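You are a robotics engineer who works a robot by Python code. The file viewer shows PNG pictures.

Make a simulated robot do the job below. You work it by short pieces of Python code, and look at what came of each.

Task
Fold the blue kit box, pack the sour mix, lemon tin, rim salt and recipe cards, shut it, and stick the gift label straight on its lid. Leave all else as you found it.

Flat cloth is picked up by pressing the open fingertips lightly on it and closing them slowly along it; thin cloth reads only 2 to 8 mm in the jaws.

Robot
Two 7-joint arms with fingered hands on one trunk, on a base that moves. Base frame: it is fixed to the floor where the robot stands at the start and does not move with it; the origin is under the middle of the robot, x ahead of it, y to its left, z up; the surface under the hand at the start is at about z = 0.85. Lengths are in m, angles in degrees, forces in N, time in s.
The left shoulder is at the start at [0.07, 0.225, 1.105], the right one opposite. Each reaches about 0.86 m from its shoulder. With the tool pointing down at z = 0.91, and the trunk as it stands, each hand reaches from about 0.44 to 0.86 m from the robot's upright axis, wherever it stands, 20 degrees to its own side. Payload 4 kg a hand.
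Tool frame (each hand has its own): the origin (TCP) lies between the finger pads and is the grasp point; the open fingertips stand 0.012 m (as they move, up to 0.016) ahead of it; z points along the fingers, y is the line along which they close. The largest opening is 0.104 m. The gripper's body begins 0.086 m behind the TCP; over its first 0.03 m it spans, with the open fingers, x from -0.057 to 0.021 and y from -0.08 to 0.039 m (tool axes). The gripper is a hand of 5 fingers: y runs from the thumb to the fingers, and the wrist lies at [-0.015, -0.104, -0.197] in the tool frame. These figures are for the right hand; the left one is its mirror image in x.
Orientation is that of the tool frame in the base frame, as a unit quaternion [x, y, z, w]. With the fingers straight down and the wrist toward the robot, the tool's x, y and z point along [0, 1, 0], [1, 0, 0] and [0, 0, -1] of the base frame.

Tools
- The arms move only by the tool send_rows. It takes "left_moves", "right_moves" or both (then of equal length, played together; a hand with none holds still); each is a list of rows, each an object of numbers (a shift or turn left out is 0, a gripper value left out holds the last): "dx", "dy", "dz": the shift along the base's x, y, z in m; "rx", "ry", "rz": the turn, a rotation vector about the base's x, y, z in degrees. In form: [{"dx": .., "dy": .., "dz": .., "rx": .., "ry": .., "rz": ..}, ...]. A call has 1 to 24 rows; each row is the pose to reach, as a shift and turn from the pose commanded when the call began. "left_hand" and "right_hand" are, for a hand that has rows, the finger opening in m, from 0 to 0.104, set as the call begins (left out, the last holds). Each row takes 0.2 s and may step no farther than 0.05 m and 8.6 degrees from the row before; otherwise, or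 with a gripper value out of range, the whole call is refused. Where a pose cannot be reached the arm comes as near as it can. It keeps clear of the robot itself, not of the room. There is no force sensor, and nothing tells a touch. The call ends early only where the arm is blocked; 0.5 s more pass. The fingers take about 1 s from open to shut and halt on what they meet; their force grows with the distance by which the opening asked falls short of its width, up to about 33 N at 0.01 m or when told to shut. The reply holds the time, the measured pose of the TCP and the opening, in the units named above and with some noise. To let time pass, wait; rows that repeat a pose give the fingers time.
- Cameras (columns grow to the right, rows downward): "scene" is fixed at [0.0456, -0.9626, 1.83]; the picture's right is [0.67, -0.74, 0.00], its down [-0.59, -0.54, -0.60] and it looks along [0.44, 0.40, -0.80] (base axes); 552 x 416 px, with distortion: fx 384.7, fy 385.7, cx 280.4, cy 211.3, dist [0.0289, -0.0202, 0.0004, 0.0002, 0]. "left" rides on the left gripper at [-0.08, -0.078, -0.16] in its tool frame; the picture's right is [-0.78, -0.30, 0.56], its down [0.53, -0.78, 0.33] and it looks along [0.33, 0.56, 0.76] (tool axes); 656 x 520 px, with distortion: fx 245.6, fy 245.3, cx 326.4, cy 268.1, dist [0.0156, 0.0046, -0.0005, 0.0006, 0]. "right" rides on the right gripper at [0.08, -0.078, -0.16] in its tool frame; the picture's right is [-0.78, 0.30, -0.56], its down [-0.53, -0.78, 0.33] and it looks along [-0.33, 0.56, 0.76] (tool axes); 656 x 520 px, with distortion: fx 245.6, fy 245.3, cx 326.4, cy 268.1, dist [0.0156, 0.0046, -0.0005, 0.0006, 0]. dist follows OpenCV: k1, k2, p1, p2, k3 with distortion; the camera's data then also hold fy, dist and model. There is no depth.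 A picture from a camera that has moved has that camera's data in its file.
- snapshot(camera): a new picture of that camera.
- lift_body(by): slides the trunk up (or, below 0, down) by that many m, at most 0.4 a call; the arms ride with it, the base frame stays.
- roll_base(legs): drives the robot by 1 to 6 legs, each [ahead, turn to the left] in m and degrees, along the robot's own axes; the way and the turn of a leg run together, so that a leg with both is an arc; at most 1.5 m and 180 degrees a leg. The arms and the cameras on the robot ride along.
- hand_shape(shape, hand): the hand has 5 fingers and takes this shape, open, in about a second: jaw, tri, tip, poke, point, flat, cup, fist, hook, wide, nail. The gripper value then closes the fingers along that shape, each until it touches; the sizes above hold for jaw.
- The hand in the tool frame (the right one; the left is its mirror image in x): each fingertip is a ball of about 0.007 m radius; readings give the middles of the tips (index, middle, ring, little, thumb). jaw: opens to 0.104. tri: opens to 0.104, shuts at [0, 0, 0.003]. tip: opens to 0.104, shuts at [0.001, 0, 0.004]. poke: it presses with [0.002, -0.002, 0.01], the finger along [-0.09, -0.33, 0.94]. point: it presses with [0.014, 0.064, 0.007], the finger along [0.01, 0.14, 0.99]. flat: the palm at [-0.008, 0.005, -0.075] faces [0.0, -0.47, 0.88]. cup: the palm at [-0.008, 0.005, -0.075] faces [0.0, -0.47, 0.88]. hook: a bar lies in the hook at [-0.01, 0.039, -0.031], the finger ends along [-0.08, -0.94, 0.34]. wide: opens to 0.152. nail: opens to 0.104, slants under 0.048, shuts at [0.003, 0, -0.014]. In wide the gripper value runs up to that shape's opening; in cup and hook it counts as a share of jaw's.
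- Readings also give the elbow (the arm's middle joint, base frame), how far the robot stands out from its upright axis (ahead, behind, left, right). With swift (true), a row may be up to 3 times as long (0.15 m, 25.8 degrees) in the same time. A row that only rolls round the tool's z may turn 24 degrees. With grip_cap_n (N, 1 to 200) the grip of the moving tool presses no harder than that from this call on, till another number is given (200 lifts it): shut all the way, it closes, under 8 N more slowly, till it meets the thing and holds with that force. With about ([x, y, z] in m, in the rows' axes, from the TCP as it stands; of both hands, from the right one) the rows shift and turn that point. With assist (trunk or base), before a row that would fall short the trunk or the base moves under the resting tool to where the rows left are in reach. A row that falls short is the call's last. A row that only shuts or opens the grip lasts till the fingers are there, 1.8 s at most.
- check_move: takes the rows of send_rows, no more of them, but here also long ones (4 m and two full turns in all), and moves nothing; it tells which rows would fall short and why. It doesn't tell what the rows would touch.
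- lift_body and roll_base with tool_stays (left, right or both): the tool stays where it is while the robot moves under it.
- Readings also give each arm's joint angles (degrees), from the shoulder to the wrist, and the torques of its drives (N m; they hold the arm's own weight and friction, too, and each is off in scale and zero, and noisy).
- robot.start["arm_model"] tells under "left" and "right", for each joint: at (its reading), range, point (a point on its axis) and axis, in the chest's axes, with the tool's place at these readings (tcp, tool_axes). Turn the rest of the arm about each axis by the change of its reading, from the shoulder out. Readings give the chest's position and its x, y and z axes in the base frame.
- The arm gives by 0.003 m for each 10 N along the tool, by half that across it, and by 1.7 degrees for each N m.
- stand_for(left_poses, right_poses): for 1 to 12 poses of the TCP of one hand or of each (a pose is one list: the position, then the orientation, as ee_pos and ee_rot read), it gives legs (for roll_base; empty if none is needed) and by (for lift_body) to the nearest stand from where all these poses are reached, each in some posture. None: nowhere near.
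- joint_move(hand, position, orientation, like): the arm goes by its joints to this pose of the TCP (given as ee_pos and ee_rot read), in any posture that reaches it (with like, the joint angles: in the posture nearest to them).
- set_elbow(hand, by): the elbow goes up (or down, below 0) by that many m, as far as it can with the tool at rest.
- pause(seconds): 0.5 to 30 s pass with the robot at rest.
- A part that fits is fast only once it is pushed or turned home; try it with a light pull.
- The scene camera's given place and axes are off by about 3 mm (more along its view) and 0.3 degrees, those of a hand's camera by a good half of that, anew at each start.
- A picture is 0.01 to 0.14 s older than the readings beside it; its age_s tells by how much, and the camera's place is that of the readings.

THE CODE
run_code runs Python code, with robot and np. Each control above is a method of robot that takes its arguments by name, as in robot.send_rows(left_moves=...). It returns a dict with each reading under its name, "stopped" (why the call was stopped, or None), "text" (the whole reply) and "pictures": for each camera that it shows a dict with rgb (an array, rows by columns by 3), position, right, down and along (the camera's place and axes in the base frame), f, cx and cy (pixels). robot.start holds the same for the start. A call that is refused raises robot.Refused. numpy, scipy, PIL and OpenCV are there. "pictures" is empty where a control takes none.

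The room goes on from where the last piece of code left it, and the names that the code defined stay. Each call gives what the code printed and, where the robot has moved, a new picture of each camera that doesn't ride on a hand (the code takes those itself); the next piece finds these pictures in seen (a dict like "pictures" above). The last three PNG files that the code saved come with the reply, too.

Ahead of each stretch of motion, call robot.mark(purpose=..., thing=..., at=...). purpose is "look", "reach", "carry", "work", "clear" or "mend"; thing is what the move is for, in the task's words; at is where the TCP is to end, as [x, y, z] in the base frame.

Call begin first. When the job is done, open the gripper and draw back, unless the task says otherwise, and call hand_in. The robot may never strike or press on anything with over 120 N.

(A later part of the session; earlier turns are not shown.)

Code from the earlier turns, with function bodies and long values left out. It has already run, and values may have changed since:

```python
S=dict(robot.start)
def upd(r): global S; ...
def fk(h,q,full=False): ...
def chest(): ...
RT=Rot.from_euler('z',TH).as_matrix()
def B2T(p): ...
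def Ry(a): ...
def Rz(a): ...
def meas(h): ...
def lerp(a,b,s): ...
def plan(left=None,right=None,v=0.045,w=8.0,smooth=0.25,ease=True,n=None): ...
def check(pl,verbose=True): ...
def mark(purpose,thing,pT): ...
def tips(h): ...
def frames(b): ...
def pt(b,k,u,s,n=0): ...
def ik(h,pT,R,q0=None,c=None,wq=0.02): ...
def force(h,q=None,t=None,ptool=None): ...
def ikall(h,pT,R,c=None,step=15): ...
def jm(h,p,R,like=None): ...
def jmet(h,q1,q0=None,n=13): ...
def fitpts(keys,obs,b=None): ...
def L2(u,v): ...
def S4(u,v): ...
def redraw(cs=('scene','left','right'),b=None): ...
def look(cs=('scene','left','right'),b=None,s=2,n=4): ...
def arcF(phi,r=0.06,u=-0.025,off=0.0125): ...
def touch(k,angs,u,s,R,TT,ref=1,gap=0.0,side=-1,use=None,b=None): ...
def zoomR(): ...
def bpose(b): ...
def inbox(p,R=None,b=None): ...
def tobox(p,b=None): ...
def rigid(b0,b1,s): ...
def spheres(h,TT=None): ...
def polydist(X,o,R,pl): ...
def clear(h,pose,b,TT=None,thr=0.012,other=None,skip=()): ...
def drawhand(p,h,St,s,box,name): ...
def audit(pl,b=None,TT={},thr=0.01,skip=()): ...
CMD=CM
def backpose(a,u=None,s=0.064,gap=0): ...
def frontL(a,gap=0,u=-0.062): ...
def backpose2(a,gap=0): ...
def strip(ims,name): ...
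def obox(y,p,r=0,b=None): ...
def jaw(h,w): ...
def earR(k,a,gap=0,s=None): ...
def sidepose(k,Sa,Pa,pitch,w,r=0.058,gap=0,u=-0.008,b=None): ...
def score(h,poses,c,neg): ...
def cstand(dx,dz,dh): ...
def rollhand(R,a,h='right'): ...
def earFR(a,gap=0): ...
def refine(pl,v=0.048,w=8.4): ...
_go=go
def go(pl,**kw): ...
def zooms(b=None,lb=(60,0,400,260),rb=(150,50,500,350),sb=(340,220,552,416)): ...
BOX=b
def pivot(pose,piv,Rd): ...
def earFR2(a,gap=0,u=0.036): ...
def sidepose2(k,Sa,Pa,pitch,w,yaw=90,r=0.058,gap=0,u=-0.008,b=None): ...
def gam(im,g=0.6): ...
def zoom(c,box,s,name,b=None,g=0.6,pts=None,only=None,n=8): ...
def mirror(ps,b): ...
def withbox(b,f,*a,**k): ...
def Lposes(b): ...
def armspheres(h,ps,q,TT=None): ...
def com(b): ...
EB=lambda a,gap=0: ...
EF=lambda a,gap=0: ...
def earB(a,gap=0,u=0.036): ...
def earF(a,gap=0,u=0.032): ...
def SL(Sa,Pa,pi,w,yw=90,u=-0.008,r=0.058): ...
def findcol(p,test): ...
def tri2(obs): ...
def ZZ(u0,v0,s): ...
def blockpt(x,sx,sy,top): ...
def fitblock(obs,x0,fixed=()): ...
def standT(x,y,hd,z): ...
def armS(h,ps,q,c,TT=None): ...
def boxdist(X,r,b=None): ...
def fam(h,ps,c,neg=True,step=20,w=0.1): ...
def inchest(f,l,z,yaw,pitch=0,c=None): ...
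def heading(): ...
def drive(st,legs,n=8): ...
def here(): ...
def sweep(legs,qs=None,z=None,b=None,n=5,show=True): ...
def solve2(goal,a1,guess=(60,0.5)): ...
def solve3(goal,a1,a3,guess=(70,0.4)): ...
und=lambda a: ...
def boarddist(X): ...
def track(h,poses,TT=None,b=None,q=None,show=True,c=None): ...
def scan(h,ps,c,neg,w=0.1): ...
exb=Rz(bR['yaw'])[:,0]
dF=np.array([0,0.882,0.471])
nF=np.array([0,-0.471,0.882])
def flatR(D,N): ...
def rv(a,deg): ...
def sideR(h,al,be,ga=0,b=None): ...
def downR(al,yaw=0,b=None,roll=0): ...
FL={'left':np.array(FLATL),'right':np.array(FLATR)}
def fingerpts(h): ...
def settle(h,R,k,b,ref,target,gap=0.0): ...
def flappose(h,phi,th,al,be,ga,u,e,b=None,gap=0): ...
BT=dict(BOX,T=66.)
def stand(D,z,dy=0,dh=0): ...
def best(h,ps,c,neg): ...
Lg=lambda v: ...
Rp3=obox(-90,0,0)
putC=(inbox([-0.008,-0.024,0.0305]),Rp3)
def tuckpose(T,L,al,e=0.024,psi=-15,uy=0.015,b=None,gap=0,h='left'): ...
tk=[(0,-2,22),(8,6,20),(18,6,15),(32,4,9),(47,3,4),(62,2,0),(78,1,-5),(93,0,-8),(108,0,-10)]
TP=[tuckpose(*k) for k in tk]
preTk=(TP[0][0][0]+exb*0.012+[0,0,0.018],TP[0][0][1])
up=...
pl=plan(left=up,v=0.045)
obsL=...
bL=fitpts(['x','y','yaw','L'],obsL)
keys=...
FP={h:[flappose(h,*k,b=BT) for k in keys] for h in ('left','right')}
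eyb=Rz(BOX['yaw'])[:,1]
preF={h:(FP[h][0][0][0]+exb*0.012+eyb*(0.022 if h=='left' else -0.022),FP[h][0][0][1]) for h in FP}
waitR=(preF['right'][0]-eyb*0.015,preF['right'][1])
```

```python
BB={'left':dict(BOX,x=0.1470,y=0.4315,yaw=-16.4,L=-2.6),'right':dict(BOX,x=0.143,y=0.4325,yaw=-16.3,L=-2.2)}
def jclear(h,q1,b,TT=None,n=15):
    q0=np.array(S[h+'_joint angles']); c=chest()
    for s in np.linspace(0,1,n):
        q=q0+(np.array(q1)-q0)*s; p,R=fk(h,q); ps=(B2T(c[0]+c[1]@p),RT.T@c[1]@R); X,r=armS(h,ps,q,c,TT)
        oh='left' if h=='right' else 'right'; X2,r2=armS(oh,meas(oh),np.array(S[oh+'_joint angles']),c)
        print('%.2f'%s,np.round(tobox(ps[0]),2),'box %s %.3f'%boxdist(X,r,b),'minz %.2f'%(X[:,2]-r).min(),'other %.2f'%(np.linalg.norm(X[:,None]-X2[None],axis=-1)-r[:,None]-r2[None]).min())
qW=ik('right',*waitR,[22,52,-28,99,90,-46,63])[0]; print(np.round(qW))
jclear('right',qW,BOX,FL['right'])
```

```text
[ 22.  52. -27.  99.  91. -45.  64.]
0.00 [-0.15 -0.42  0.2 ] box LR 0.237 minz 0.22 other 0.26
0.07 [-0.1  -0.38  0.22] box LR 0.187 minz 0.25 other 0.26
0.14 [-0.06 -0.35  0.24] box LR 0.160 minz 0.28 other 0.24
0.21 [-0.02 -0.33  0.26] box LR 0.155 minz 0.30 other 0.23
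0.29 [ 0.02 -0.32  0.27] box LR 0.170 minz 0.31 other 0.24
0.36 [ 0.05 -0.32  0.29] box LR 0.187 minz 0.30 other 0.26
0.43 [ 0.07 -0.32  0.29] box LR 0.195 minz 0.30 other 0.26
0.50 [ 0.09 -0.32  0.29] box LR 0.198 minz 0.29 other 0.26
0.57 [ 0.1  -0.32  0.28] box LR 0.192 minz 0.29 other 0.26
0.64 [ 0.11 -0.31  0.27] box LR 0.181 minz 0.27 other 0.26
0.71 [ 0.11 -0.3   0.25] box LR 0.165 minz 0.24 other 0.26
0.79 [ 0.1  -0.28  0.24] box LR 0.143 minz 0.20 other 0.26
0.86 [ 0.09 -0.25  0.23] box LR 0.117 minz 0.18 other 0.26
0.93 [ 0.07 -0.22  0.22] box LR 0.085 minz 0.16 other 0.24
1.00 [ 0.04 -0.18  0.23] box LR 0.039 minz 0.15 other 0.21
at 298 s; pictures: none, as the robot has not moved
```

```python
mark('reach','blue kit box',waitR[0])
jm('right',*waitR,like=qW)
TP=[tuckpose(*k,b=BB['left']) for k in [(0,-2.6,22),(8,6,20),(18,6,15),(32,4,9),(47,3,4),(62,2,0),(78,1,-5),(93,0,-8),(108,0,-10)]]
preTk=(TP[0][0][0]+exb*0.012+[0,0,0.016],TP[0][0][1])
mark('work','blue kit box',TP[-1][0][0])
pl=plan(left=[(preTk[0]-exb*0.03+[0,0,0.004],preTk[1]),preTk],v=0.04)
pl['left']+=[TP[0][0],lerp(TP[0][0],TP[1][0],0.5),TP[1][0],TP[2][0],TP[3][0]]
go(pl); print(force('left'))
look(b=TP[3][1])
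```

```text
right T [0.1334 0.2445 0.2296] err mm [ 0.  -0.8 -1. ] ang 0.4 w 0.0 q [21.6, 52.1, -27.4, 99.9, 90.0, -45.3, 64.7] tq [10.74, 7.29, 6.31, 3.99, 0.29, 0.7, -0.15]
left T [0.1209 0.4646 0.2545] err mm [-1.8 -1.1  1.3] ang 0.9 w 0.0002 q [42.1, 29.3, -61.7, 129.7, 7.1, -83.9, 58.6] tq [9.86, 2.37, 2.88, 2.2, -0.05, 0.26, 0.03]
[-0.6  0.8  5.5]
at 304 s; pictures: scene, scene.png, left.png, right.png
```

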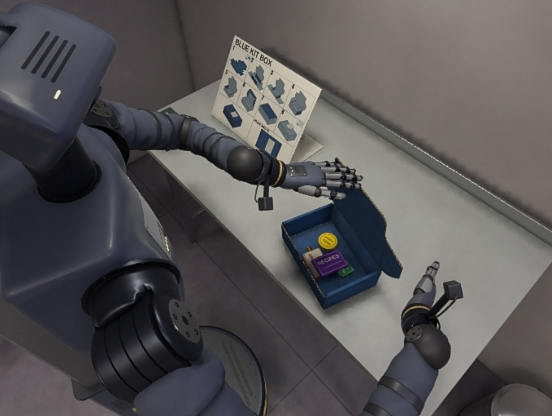

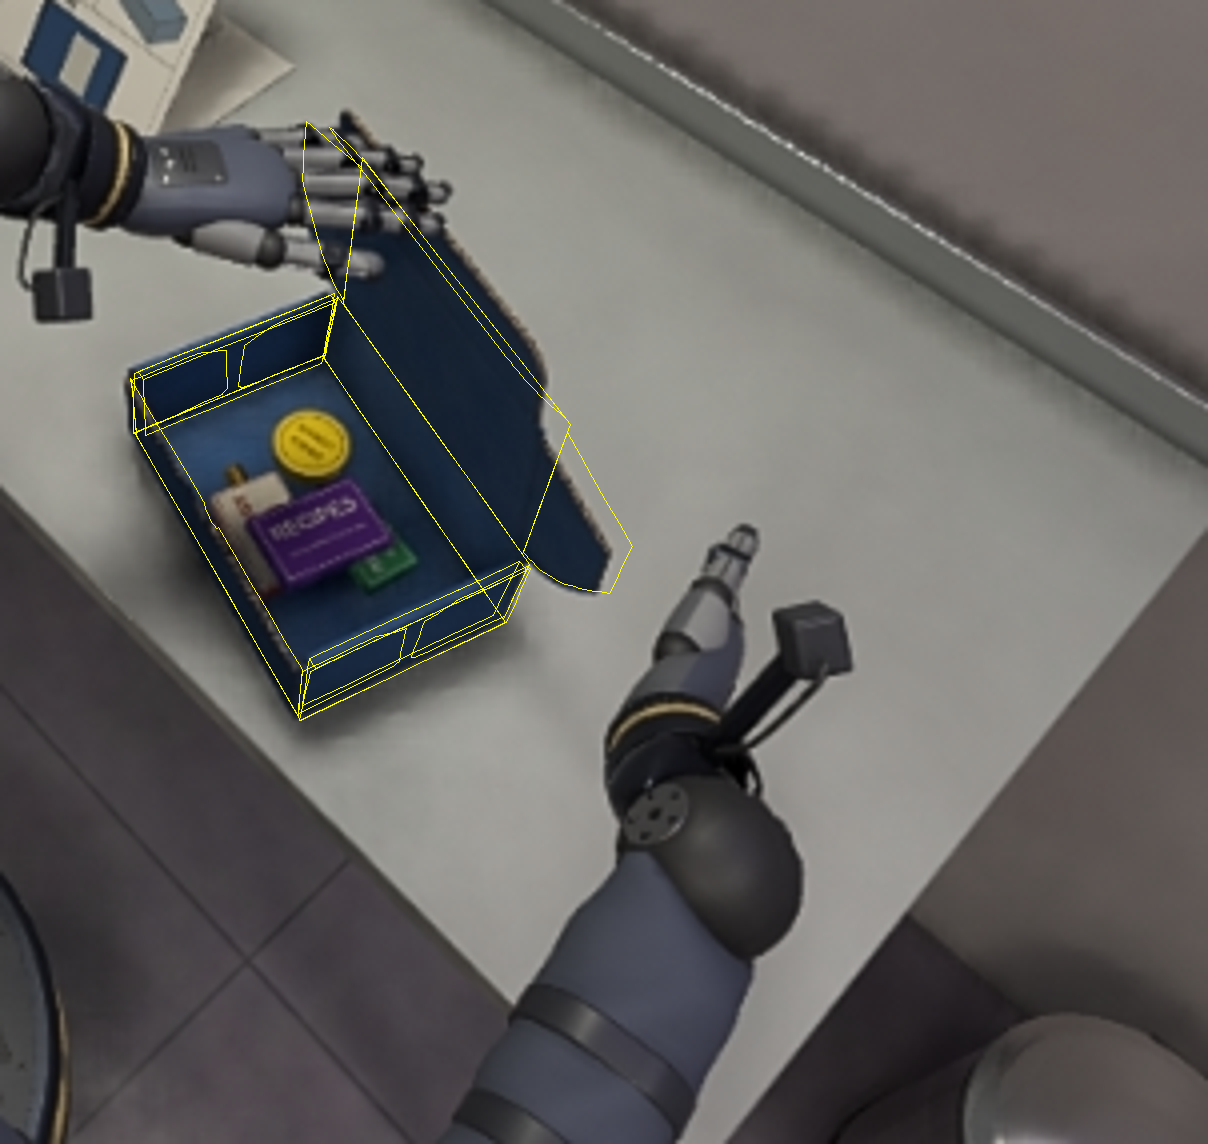

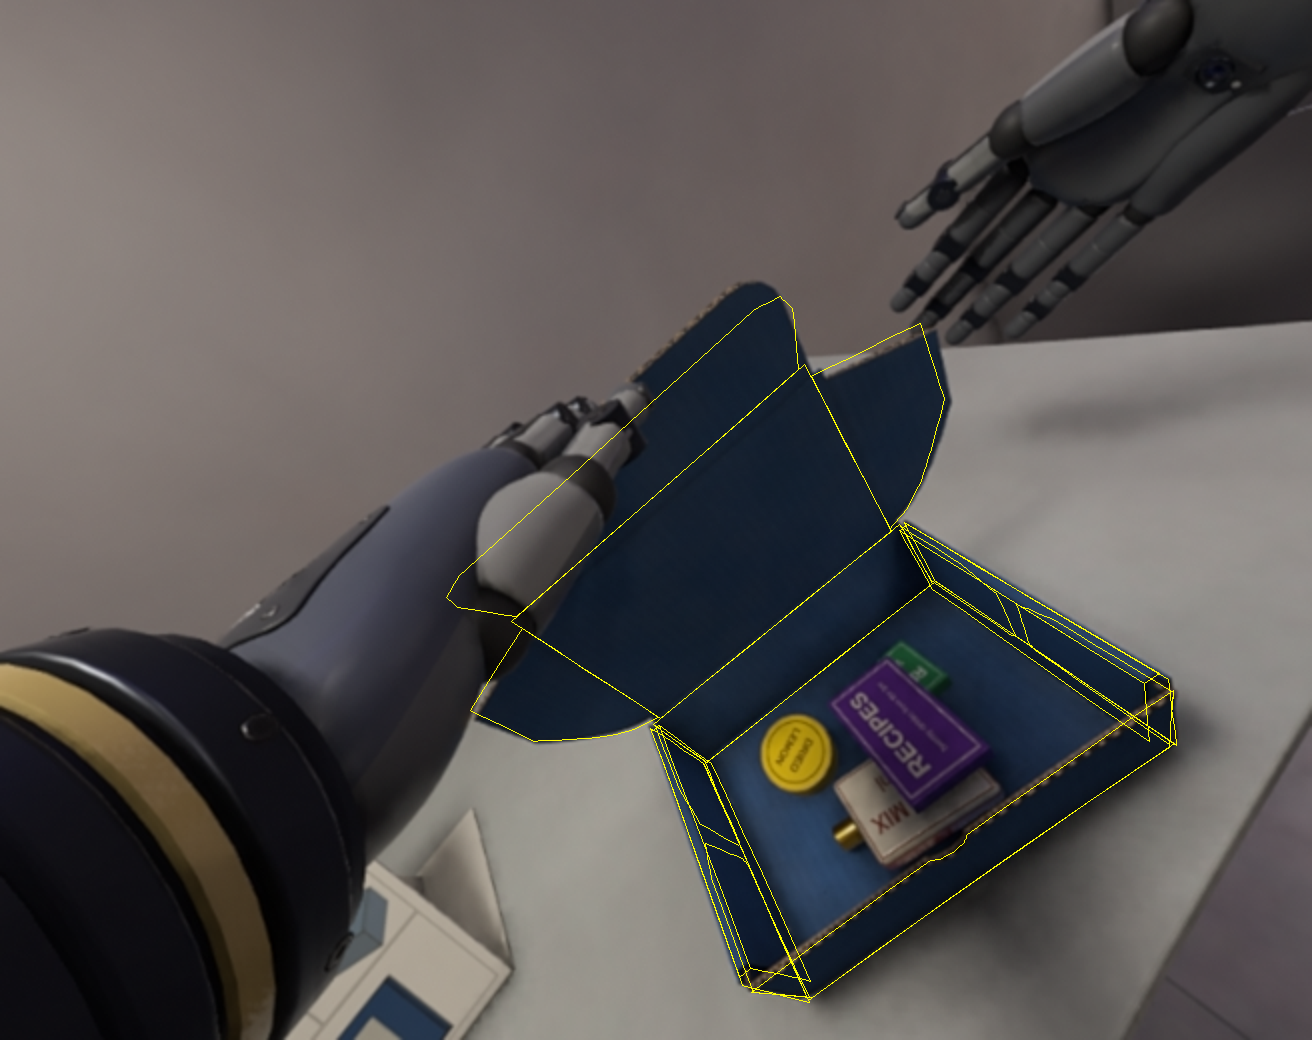

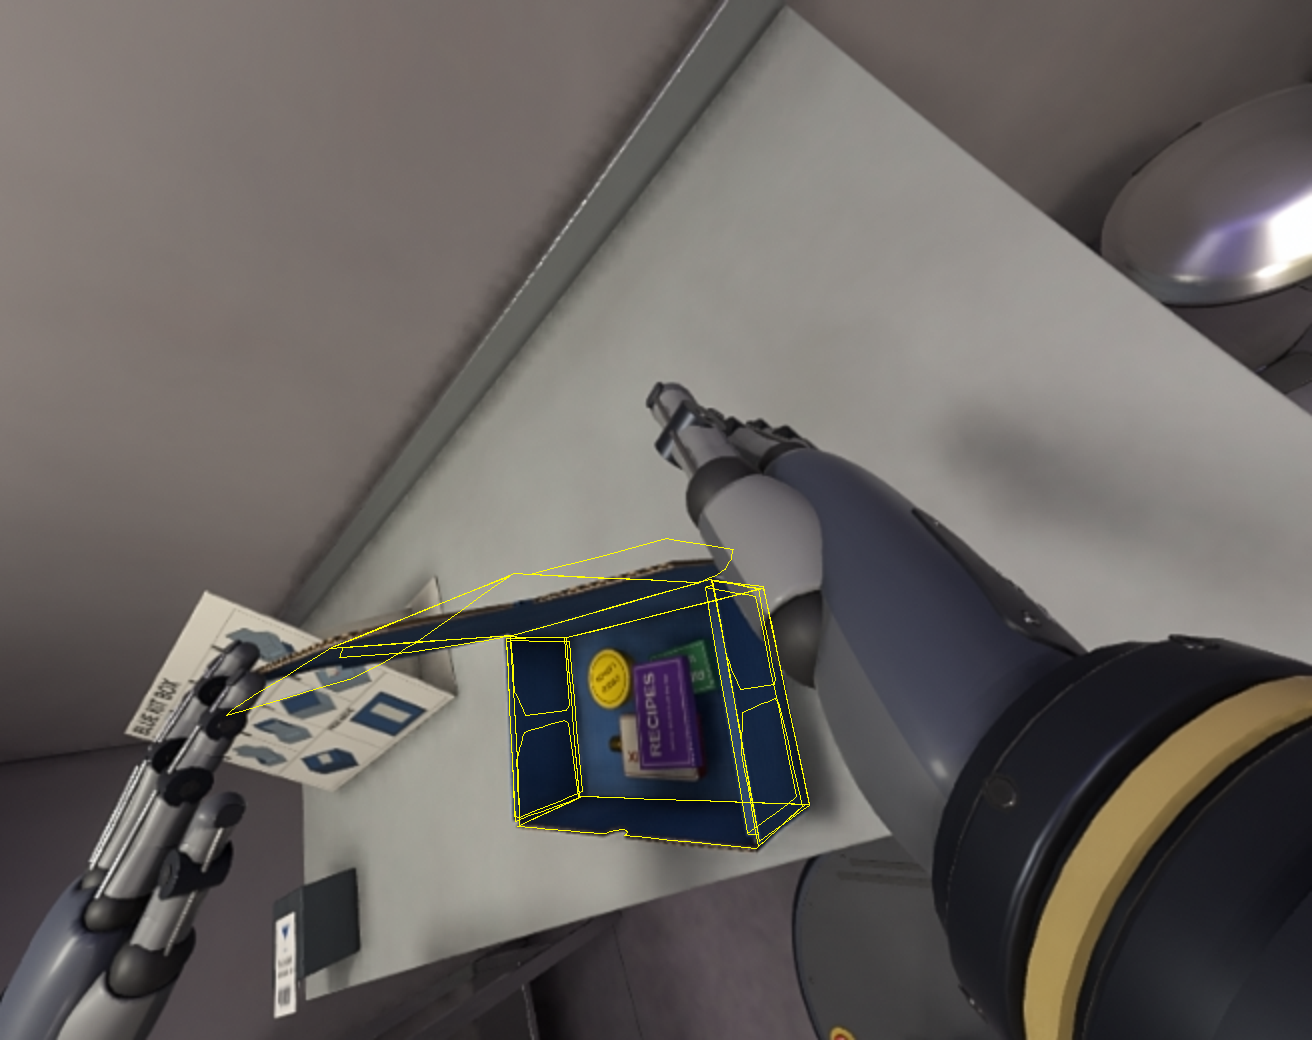

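```python
obs=[('left','LR',0.129,0.069,L2(938,331)),('left','L',-0.1145,0.16,L2(812,377)),('left','T',-0.09,0.071,L2(738,286)),('scene','LR',0.129,0.069,S4(612,552)),('scene','T',0.09,0.071,S4(352,116)),('right','LR',0.129,0.069,L2(672,565))]
b2=fitpts(['L','T'],obs,dict(BOX,x=0.145,L=10,T=5))
print(np.round(np.array(S['left_fingertips'])-FL['left'],4), np.round((np.array(S['left_fingertips'])-FL['left'])@nF,4))
print(np.round([tobox(t,BB['left']) for t in tips('left')],4), np.round(tobox(pt(b2,'T',0,0.071),b2),4))
zoom('right',(60,265,370,430),4,'z1.png',b2,0.7,only=['L','T'])
zoom('scene',(300,140,420,290),7,'z2.png',b2,0.7,only=['L','T','LR'])
```

```text
{'L': 8.6, 'T': 6.4} [-1.1 -2.1  4.1 -3.4 -2.   3.1  0.7  0.8  0.   2.  -0.2 -0.2]
[[-0.001   0.0013 -0.0035]
 [-0.0018  0.0012 -0.0025]
 [-0.0004  0.0016 -0.0024]
 [-0.0002 -0.0001 -0.0001]
 [ 0.0017  0.0001  0.001 ]] [-0.0037 -0.0028 -0.0029 -0.      0.0008]
[[ 0.0424 -0.0061  0.3118]
 [ 0.0587  0.0122  0.3106]
 [ 0.0551  0.037   0.312 ]
 [ 0.0374  0.0645  0.3121]
 [-0.0086 -0.0204  0.319 ]] [0.0472 0.     0.3083]
at 304 s; pictures: z1.png, z2.png
```

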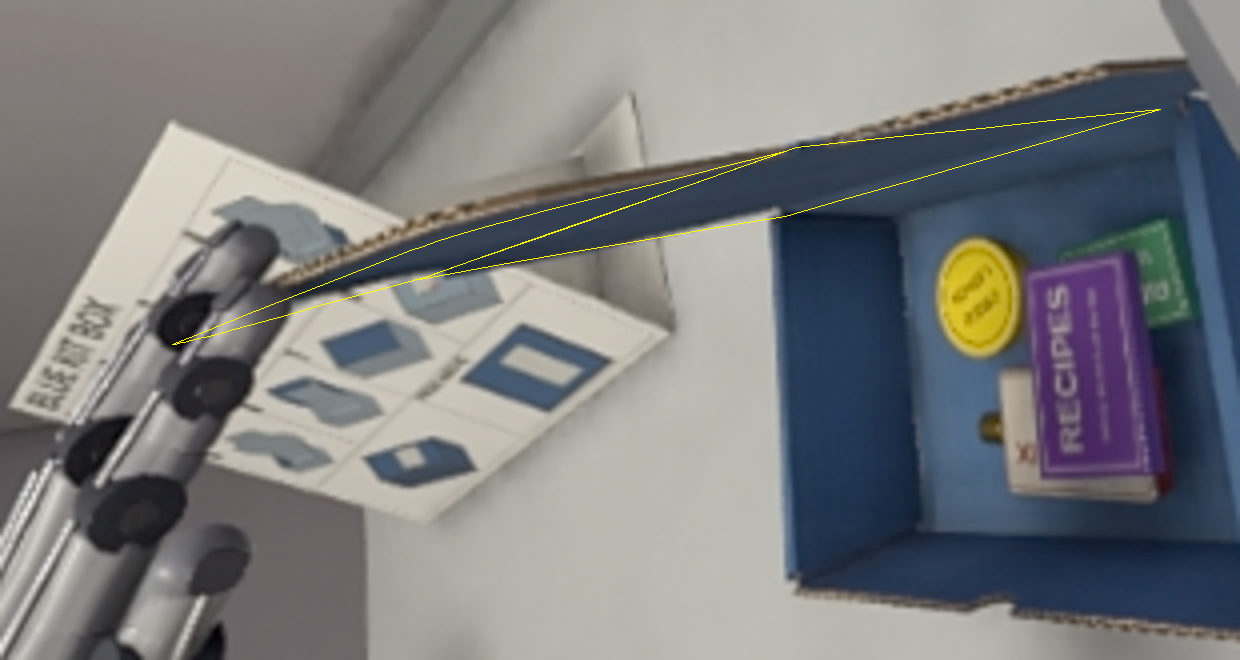

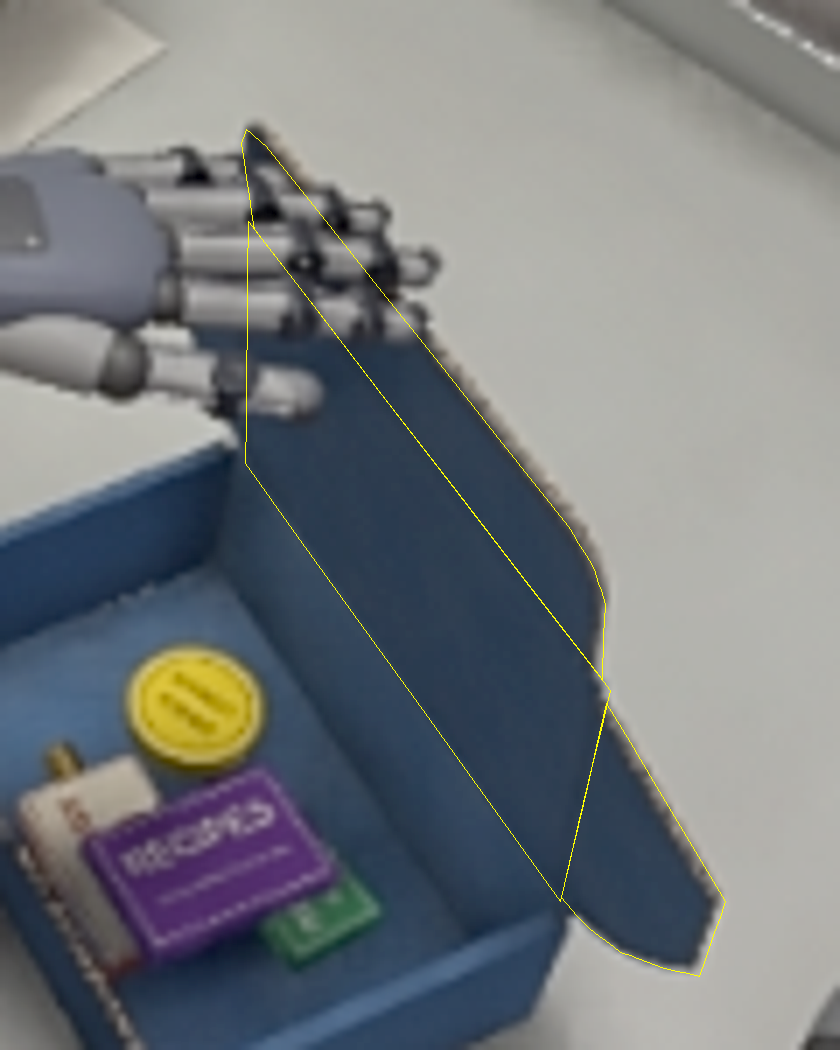

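```python
_frames0=frames
def frames(b):
    out=_frames0(b); o,R,pl=out['T']; out['T']=(o,R,[(u,s*0.069/0.072) for u,s in pl]); return out
def tuckpose(T,L,al,e=0.008,psi=-15,uy=0.013,b=None,gap=-0.0035,h='left'):
    bb=dict(b or BOX); bb.update(T=T,L=L); R=downR(al,0,bb); R=rv(R@nF,-psi)@R; D=downR(al,0,bb)@dF
    tgt=pt(bb,'T',uy,0.069)+D*e if T+L<90-al else pt(bb,'T',uy,0.069-e,-0.007)
    return settle(h,R,'T',bb,FL[h][1],tgt,gap),bb
tk=[(18,7,9),(32,5,8),(46,3,6),(60,1,4),(76,0,2),(92,-1,0),(108,-2,-3)]
TP=[tuckpose(*k,b=BB['left'],gap=-0.0045 if k[0]<50 else -0.0035) for k in tk]
print(np.round(tobox(CMD['left'][0]+CMD['left'][1]@FL['left'][1],BB['left']),4))
for (ps,bb),k in zip(TP,tk): print(k,np.round(tobox(ps[0]+ps[1]@FL['left'][1],bb),4))
go({'left':[t[0] for t in TP[:4]]}); print(force('left'))
look(b=TP[3][1])
```

```text
[0.0609 0.015  0.3051]
(18, 7, 9) [0.0491 0.013  0.3046]
(32, 5, 8) [0.042  0.013  0.2981]
(46, 3, 6) [0.0368 0.013  0.2891]
(60, 1, 4) [0.0338 0.013  0.2788]
(76, 0, 2) [0.0294 0.013  0.2625]
(92, -1, 0) [0.0296 0.013  0.2459]
(108, -2, -3) [0.0326 0.013  0.2296]
left T [0.0979 0.4703 0.2304] err mm [-2.8  0.1 11.4] ang 3.3 w 0.0002 q [35.4, 31.6, -68.3, 132.8, -10.2, -79.4, 63.0] tq [3.31, 4.07, -1.1, -1.32, 2.22, -0.51, 0.05]
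[-1.3  3.9 19.4]
at 305 s; pictures: scene, scene.png, left.png, right.png
```

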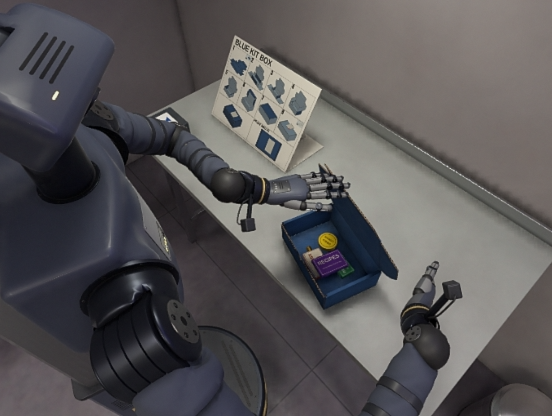

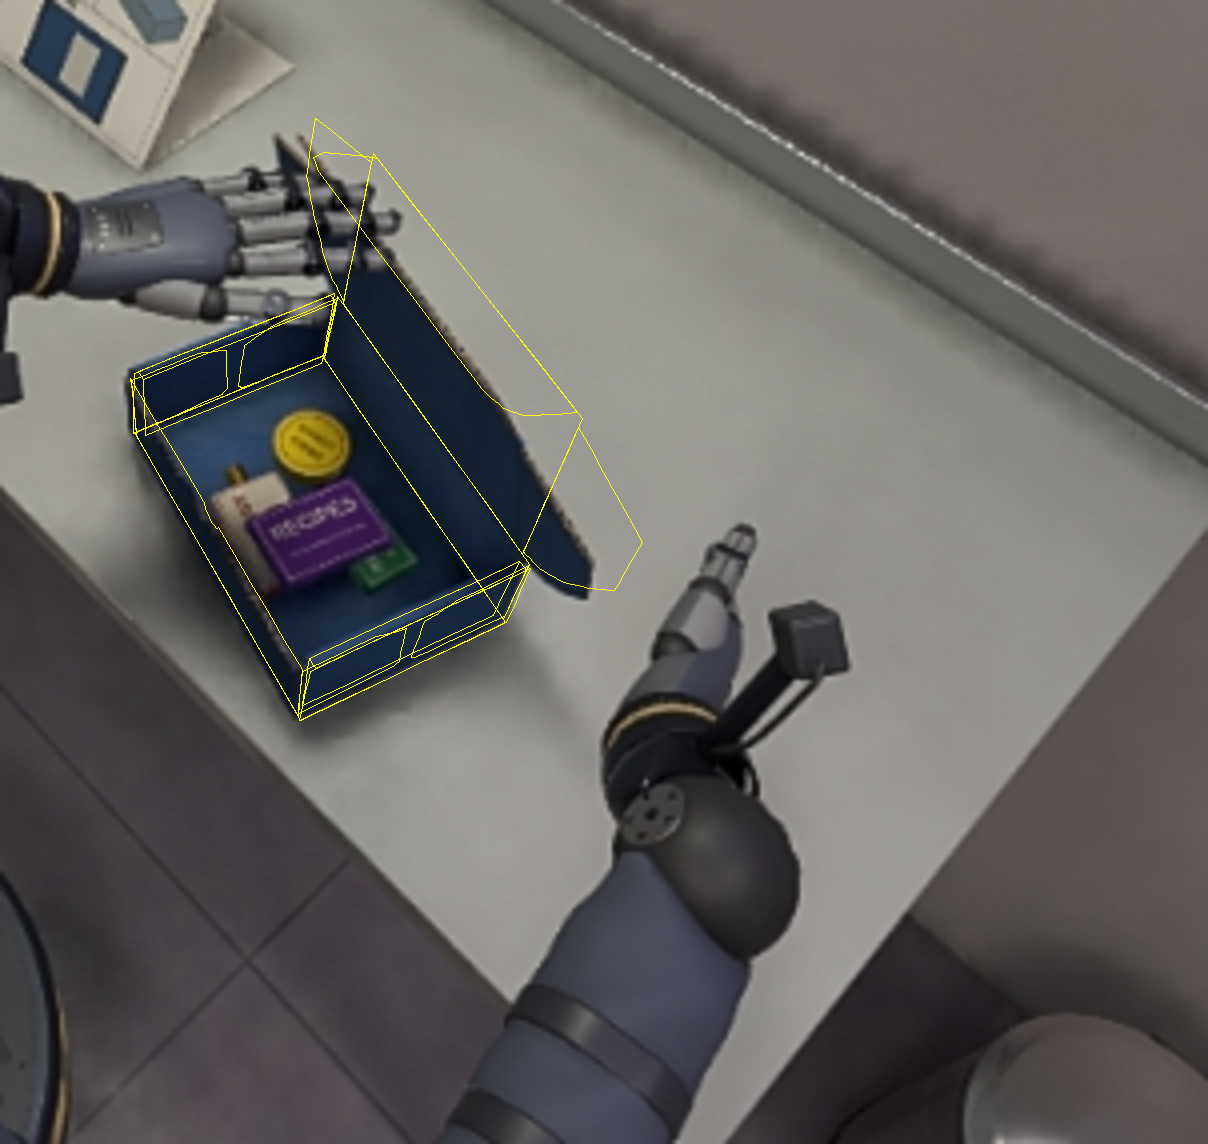

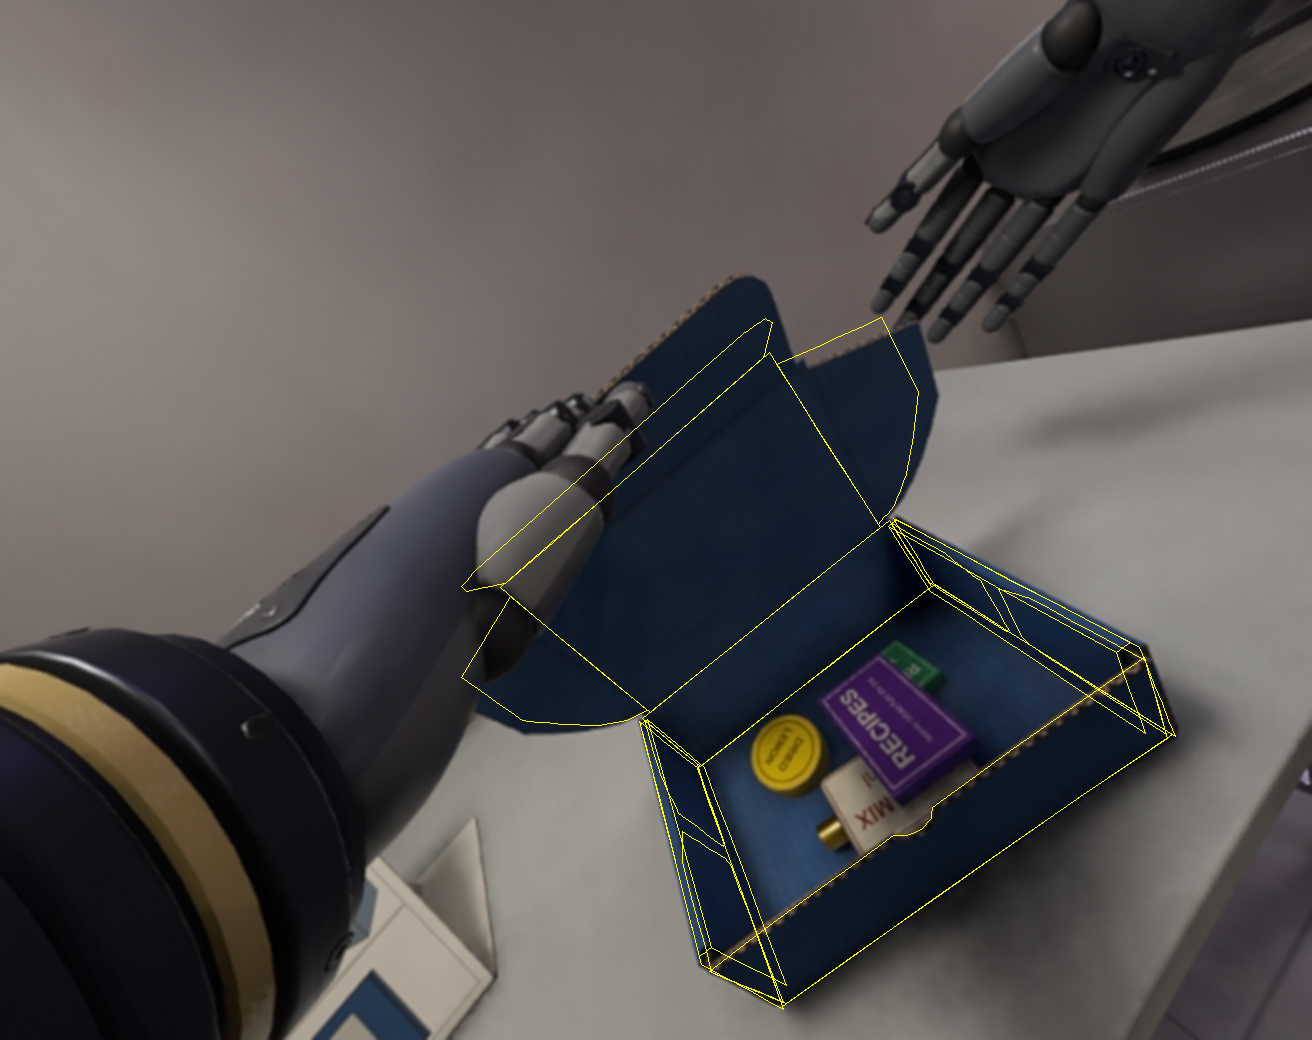

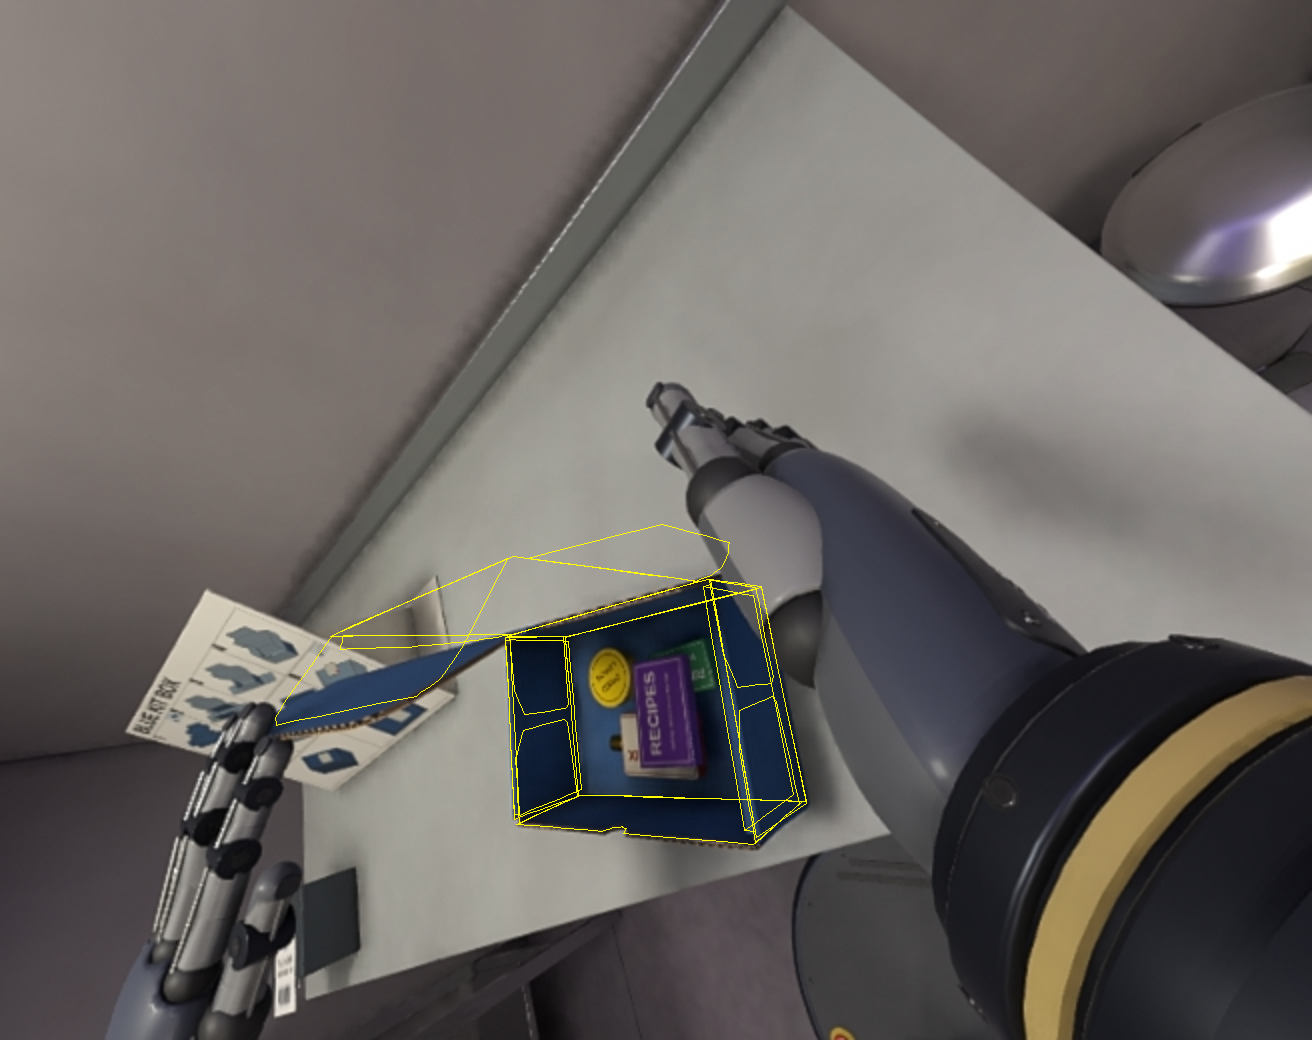

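```python
obs=[('left','LR',0.129,0.069,L2(920,325)),('left','L',-0.1145,0.16,L2(800,362)),('left','T',-0.09,0.069,L2(728,277)),('scene','LR',0.129,0.069,S4(593,562)),('scene','LL',0.129,0.069,S4(277,136))]
b2=fitpts(['L','T'],obs,dict(BOX,x=0.145,L=15,T=5))
print(np.round((np.array(S['left_fingertips'])-FL['left'])@nF,4),np.round([tobox(t,BB['left']) for t in tips('left')],4))
p_,R_=CMD['left']
mark('mend','blue kit box',p_+[0,0,0.045])
go({'left':[(p_+[0,0,0.016],R_),(p_+[0,0,0.032],R_),(p_+[0,0,0.048],R_)]}); print(force('left'))
look(b=b2)
```

```text
{'L': 14.6, 'T': 10.7} [-0.7 -1.7  1.7  0.1 -3.1  5.8  0.3  1.2 -1.   0.2]
[-0.0065 -0.0065 -0.0077 -0.      0.0008] [[ 0.0118 -0.0062  0.3002]
 [ 0.0281  0.0135  0.3017]
 [ 0.0253  0.0361  0.3037]
 [ 0.0058  0.0638  0.2964]
 [-0.0409 -0.021   0.298 ]]
left T [0.099  0.4696 0.2662] err mm [-1.7 -0.6 -0.8] ang 0.2 w 0.0959 q [40.8, 29.2, -64.4, 135.4, 0.0, -87.3, 59.6] tq [11.37, 0.52, 4.07, 2.67, -0.75, 0.61, -0.07]
[-2.   1.9  1.9]
at 307 s; pictures: scene, scene.png, left.png, right.png
```

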